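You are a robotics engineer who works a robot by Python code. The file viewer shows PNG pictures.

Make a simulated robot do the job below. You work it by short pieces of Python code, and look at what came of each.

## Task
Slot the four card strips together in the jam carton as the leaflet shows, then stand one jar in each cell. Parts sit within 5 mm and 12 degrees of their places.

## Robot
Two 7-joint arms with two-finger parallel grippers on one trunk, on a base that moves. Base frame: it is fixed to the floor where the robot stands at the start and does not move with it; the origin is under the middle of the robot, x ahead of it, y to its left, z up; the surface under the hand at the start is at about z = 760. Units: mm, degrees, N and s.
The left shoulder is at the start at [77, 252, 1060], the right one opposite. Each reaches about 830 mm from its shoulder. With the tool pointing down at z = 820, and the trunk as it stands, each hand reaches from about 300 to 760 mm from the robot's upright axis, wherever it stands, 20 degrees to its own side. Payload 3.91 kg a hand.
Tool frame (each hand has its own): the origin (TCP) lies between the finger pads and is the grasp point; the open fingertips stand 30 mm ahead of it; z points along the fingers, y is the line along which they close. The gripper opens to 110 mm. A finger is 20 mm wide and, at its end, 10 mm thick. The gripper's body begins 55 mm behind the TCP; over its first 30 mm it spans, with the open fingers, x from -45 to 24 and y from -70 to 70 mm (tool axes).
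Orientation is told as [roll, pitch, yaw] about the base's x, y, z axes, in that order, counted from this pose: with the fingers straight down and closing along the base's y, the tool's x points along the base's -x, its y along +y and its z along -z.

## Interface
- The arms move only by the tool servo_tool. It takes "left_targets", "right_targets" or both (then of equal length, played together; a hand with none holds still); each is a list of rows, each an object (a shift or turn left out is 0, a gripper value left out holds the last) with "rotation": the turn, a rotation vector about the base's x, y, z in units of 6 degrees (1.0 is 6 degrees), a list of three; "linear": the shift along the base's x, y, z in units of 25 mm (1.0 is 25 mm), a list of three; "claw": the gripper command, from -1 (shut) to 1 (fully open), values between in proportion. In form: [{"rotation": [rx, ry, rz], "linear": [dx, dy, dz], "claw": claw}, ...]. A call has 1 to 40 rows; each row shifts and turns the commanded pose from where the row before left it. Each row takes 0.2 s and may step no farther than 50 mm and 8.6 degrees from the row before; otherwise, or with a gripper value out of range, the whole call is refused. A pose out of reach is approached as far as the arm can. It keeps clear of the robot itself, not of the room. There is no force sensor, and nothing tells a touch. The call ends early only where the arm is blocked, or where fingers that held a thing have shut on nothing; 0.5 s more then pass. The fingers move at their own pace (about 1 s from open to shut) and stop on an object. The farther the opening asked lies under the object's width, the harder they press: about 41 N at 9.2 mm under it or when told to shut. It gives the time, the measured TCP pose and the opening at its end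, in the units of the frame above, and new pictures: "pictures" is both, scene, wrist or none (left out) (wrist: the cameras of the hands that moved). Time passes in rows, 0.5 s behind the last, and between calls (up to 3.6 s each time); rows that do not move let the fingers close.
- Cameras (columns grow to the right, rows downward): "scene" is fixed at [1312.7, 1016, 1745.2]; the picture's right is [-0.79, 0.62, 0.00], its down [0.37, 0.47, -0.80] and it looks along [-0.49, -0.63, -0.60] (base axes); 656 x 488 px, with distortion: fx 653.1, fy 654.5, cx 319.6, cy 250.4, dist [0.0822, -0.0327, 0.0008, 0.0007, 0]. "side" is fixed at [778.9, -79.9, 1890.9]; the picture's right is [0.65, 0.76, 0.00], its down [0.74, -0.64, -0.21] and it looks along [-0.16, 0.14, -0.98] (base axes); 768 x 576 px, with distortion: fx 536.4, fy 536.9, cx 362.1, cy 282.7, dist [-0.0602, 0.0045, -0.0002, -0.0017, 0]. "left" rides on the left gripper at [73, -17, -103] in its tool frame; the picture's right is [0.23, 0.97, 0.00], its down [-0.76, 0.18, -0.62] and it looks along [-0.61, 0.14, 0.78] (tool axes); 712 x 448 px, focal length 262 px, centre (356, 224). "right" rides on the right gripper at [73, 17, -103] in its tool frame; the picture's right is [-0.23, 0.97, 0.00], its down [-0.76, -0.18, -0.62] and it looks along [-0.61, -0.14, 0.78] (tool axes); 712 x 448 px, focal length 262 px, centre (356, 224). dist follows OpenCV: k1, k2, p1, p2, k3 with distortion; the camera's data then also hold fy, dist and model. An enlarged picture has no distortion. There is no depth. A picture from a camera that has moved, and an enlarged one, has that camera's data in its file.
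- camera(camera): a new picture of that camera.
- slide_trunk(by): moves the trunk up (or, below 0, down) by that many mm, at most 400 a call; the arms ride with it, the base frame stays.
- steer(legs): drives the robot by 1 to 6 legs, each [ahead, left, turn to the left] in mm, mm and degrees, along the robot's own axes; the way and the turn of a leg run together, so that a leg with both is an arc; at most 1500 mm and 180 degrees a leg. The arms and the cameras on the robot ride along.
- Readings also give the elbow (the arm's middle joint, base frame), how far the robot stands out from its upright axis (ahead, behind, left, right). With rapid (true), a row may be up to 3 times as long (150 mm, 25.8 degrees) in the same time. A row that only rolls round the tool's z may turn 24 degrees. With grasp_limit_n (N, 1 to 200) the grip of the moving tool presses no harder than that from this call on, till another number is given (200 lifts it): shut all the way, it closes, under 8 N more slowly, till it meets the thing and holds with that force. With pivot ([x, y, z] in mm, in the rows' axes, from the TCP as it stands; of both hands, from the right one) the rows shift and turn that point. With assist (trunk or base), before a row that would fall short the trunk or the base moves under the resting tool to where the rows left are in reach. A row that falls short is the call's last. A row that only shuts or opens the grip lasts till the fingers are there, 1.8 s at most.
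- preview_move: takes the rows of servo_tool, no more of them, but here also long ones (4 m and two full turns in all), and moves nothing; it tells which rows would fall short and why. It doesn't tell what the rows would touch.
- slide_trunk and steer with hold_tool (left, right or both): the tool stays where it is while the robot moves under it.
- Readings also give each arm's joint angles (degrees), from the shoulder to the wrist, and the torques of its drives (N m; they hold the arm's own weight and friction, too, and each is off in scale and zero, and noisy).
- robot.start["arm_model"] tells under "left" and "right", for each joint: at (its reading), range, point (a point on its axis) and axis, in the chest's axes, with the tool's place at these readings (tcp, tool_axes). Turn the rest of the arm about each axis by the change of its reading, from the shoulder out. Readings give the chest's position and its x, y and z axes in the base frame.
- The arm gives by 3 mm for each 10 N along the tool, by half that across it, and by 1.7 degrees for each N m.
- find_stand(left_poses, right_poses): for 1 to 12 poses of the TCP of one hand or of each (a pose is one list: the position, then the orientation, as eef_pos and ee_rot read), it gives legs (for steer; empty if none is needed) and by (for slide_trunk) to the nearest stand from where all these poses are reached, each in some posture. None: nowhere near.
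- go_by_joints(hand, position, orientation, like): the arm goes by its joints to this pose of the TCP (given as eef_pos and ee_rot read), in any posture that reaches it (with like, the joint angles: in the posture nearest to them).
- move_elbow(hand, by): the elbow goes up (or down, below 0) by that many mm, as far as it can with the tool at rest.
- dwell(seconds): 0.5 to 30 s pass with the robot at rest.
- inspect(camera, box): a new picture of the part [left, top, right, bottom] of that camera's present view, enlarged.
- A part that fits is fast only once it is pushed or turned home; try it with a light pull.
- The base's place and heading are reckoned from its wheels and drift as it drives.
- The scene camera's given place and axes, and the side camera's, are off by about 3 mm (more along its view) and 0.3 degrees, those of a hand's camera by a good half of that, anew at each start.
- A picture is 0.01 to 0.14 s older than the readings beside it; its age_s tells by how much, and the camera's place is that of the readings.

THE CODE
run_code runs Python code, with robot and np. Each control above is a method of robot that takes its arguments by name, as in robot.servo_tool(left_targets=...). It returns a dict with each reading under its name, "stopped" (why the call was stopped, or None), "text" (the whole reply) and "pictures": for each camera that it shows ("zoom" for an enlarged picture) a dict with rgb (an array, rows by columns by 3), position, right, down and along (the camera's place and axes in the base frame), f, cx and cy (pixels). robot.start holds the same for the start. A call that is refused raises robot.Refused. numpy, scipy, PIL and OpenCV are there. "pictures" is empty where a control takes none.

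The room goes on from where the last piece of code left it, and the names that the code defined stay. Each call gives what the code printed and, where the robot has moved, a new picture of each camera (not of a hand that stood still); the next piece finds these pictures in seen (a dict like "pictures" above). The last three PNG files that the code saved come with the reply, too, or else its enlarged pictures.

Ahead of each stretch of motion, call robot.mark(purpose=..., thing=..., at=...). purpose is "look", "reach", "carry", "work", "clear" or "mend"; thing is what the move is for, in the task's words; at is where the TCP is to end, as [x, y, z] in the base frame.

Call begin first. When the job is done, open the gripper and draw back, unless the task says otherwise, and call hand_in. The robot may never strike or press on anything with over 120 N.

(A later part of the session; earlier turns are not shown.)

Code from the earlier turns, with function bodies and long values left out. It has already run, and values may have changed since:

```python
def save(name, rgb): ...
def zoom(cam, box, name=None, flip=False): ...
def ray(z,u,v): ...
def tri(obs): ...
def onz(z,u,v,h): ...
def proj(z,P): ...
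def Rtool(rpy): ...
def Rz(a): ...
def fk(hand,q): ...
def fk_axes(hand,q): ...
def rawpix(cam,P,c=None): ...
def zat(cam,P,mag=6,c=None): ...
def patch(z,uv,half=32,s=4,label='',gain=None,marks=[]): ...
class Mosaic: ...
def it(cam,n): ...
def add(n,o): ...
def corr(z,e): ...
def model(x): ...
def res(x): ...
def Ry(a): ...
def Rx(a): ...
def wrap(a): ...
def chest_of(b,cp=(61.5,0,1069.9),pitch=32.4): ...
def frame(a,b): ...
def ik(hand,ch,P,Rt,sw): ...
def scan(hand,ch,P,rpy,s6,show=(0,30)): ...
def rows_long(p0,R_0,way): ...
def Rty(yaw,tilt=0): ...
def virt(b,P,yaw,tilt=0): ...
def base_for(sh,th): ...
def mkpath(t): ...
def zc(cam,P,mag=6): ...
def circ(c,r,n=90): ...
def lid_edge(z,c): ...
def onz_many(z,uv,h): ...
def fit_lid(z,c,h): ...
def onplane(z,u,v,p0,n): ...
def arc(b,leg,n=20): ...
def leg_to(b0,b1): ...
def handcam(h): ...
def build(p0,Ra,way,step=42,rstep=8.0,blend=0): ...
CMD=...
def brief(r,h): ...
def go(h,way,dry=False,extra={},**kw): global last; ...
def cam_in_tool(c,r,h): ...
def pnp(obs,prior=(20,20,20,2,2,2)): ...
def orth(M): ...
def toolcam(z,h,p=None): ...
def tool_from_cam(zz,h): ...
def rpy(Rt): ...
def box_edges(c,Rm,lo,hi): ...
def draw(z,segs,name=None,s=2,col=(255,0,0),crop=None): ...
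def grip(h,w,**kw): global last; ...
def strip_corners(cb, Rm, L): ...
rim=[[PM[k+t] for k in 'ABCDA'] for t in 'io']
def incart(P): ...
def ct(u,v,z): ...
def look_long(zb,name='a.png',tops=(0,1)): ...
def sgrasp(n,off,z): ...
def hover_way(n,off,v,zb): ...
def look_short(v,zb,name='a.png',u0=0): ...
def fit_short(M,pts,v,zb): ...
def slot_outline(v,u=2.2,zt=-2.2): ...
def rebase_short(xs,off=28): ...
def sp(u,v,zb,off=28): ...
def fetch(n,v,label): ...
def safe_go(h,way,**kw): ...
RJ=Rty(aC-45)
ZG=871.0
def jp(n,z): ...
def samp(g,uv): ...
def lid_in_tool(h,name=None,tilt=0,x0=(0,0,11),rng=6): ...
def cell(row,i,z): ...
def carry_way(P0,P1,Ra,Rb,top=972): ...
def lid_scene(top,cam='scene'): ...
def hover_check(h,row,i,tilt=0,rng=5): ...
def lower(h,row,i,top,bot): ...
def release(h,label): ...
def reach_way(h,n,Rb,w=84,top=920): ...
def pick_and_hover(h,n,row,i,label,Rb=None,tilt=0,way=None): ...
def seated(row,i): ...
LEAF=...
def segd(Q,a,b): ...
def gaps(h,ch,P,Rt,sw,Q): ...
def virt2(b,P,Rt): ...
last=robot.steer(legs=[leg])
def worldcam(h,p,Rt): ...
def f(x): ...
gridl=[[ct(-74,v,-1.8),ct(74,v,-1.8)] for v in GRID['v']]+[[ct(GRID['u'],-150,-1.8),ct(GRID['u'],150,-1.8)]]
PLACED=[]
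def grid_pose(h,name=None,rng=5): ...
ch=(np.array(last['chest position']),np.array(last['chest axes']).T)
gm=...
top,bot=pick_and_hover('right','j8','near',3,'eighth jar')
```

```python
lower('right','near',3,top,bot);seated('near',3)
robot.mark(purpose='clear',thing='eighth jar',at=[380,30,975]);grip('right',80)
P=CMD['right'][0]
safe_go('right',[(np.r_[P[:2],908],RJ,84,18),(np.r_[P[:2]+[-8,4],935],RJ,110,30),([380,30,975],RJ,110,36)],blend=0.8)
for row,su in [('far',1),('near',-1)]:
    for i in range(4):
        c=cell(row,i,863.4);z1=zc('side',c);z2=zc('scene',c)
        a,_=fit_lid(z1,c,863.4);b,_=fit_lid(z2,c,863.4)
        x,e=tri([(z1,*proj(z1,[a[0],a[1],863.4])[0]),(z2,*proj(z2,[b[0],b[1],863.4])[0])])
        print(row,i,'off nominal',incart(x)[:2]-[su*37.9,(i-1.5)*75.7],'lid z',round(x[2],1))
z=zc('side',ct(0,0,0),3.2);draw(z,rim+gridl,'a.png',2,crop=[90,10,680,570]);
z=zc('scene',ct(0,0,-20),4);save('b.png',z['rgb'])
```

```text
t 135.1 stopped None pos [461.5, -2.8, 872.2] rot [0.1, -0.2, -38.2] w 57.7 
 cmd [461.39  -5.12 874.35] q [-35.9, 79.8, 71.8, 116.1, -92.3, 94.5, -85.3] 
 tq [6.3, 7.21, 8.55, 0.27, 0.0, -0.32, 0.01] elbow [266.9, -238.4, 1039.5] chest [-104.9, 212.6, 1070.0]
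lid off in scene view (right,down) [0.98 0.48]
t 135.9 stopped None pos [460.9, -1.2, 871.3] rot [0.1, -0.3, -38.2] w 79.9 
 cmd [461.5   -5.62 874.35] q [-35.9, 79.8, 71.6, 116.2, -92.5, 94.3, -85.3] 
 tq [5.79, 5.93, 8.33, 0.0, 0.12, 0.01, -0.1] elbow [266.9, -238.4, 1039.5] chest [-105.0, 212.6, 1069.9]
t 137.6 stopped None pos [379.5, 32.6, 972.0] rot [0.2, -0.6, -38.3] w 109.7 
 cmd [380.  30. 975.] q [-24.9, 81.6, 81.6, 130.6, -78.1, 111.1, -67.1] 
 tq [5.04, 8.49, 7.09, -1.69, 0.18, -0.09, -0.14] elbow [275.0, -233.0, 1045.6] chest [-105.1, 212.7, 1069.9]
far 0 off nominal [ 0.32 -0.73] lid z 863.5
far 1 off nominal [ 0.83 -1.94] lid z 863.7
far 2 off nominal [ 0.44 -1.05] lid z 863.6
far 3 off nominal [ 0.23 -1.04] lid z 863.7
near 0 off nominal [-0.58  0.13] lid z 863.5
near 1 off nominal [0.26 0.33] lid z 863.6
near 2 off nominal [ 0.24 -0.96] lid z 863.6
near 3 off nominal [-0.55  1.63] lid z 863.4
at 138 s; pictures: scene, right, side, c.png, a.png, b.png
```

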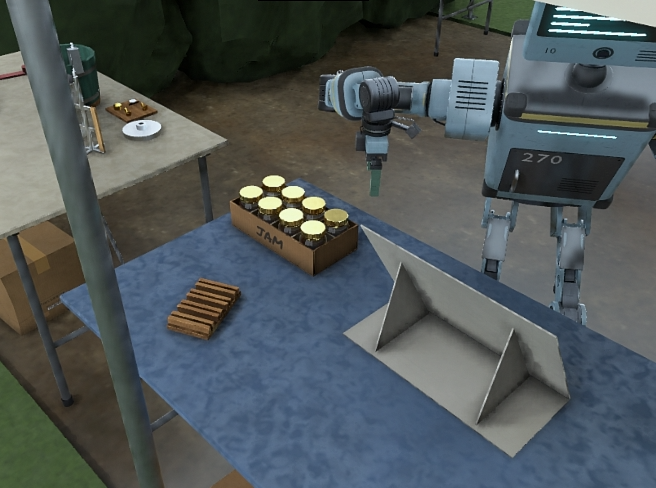

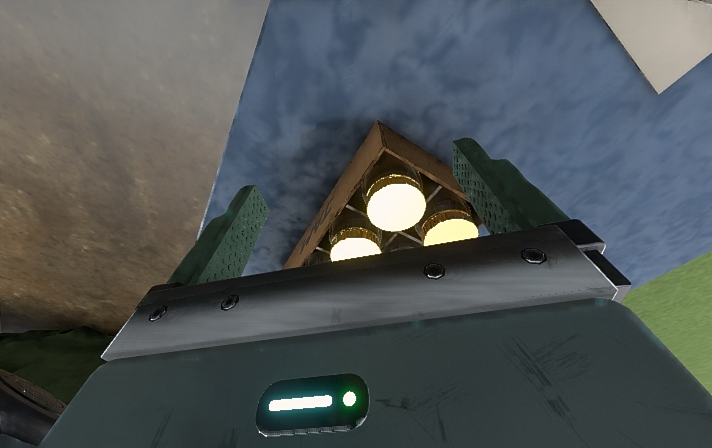

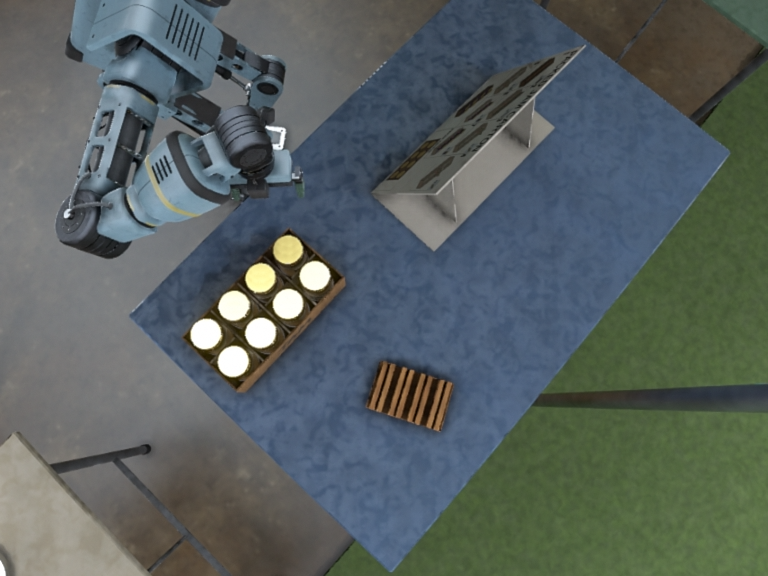

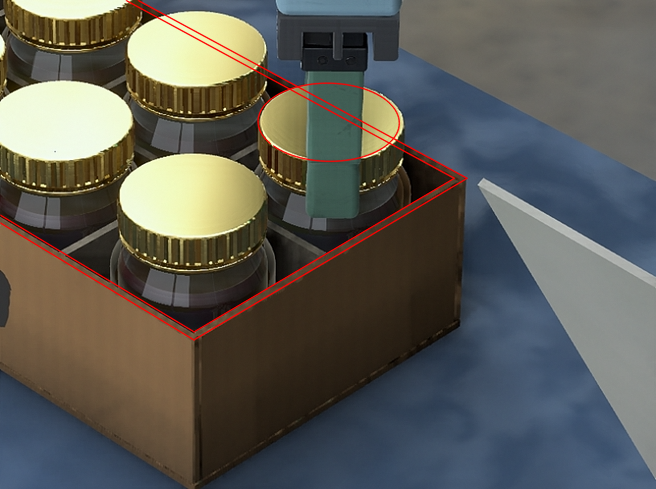

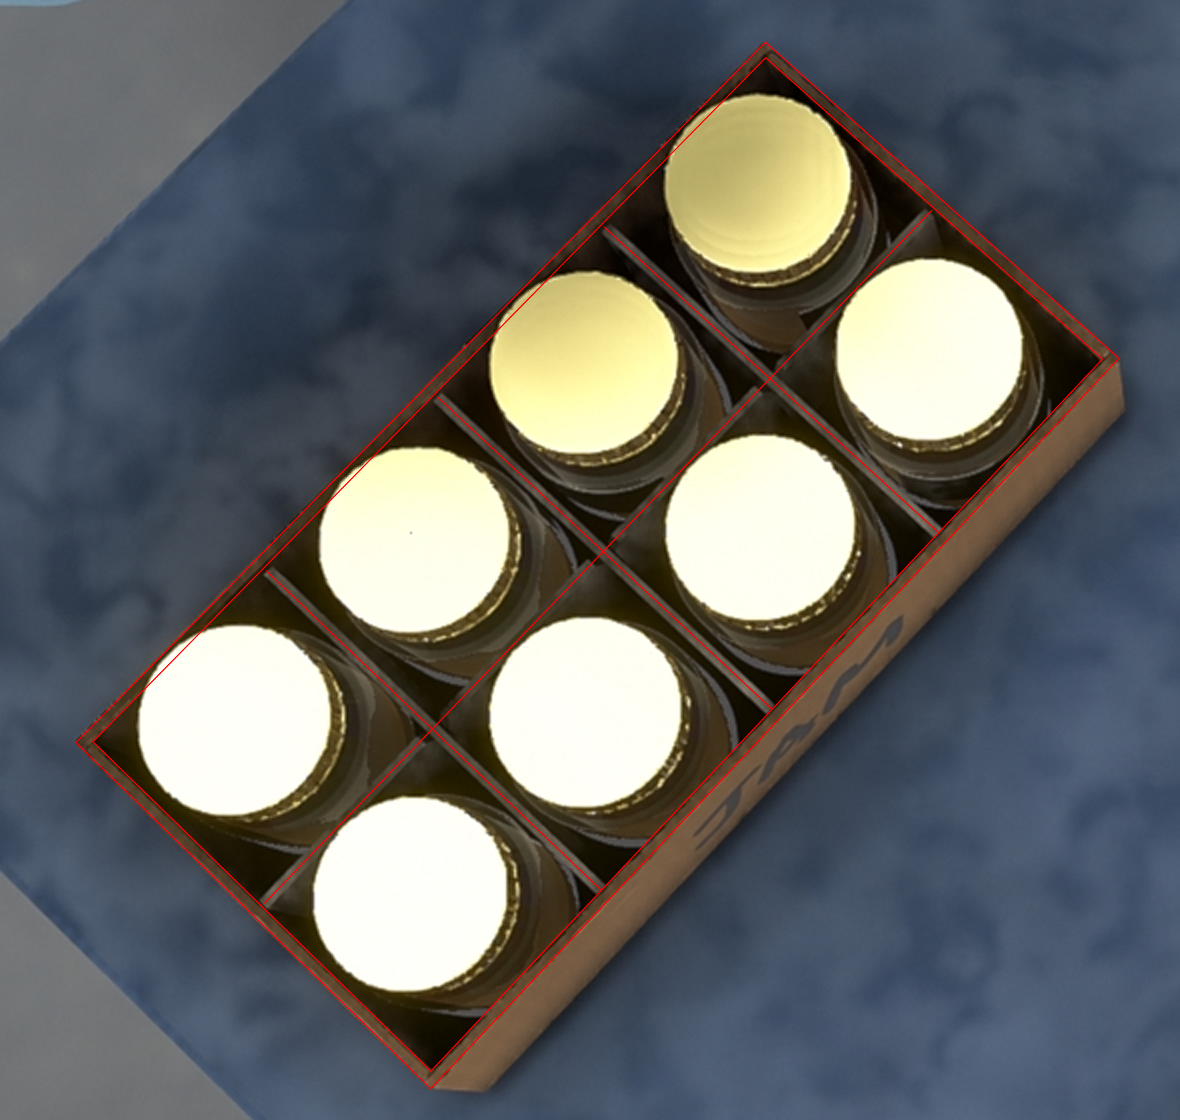

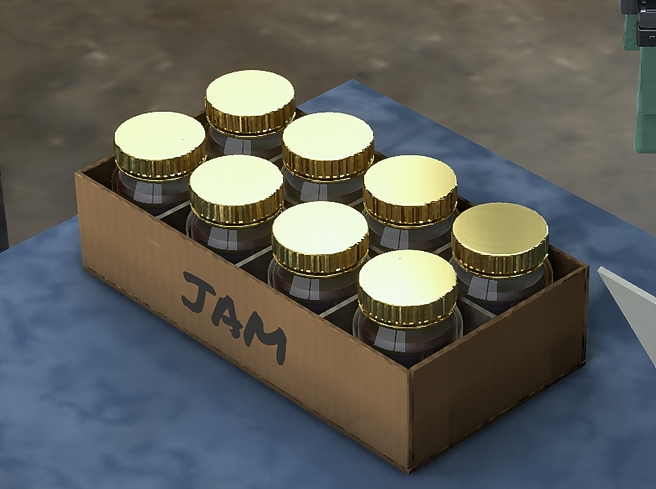

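Request:
hand_in()

```text
Handed in.
```

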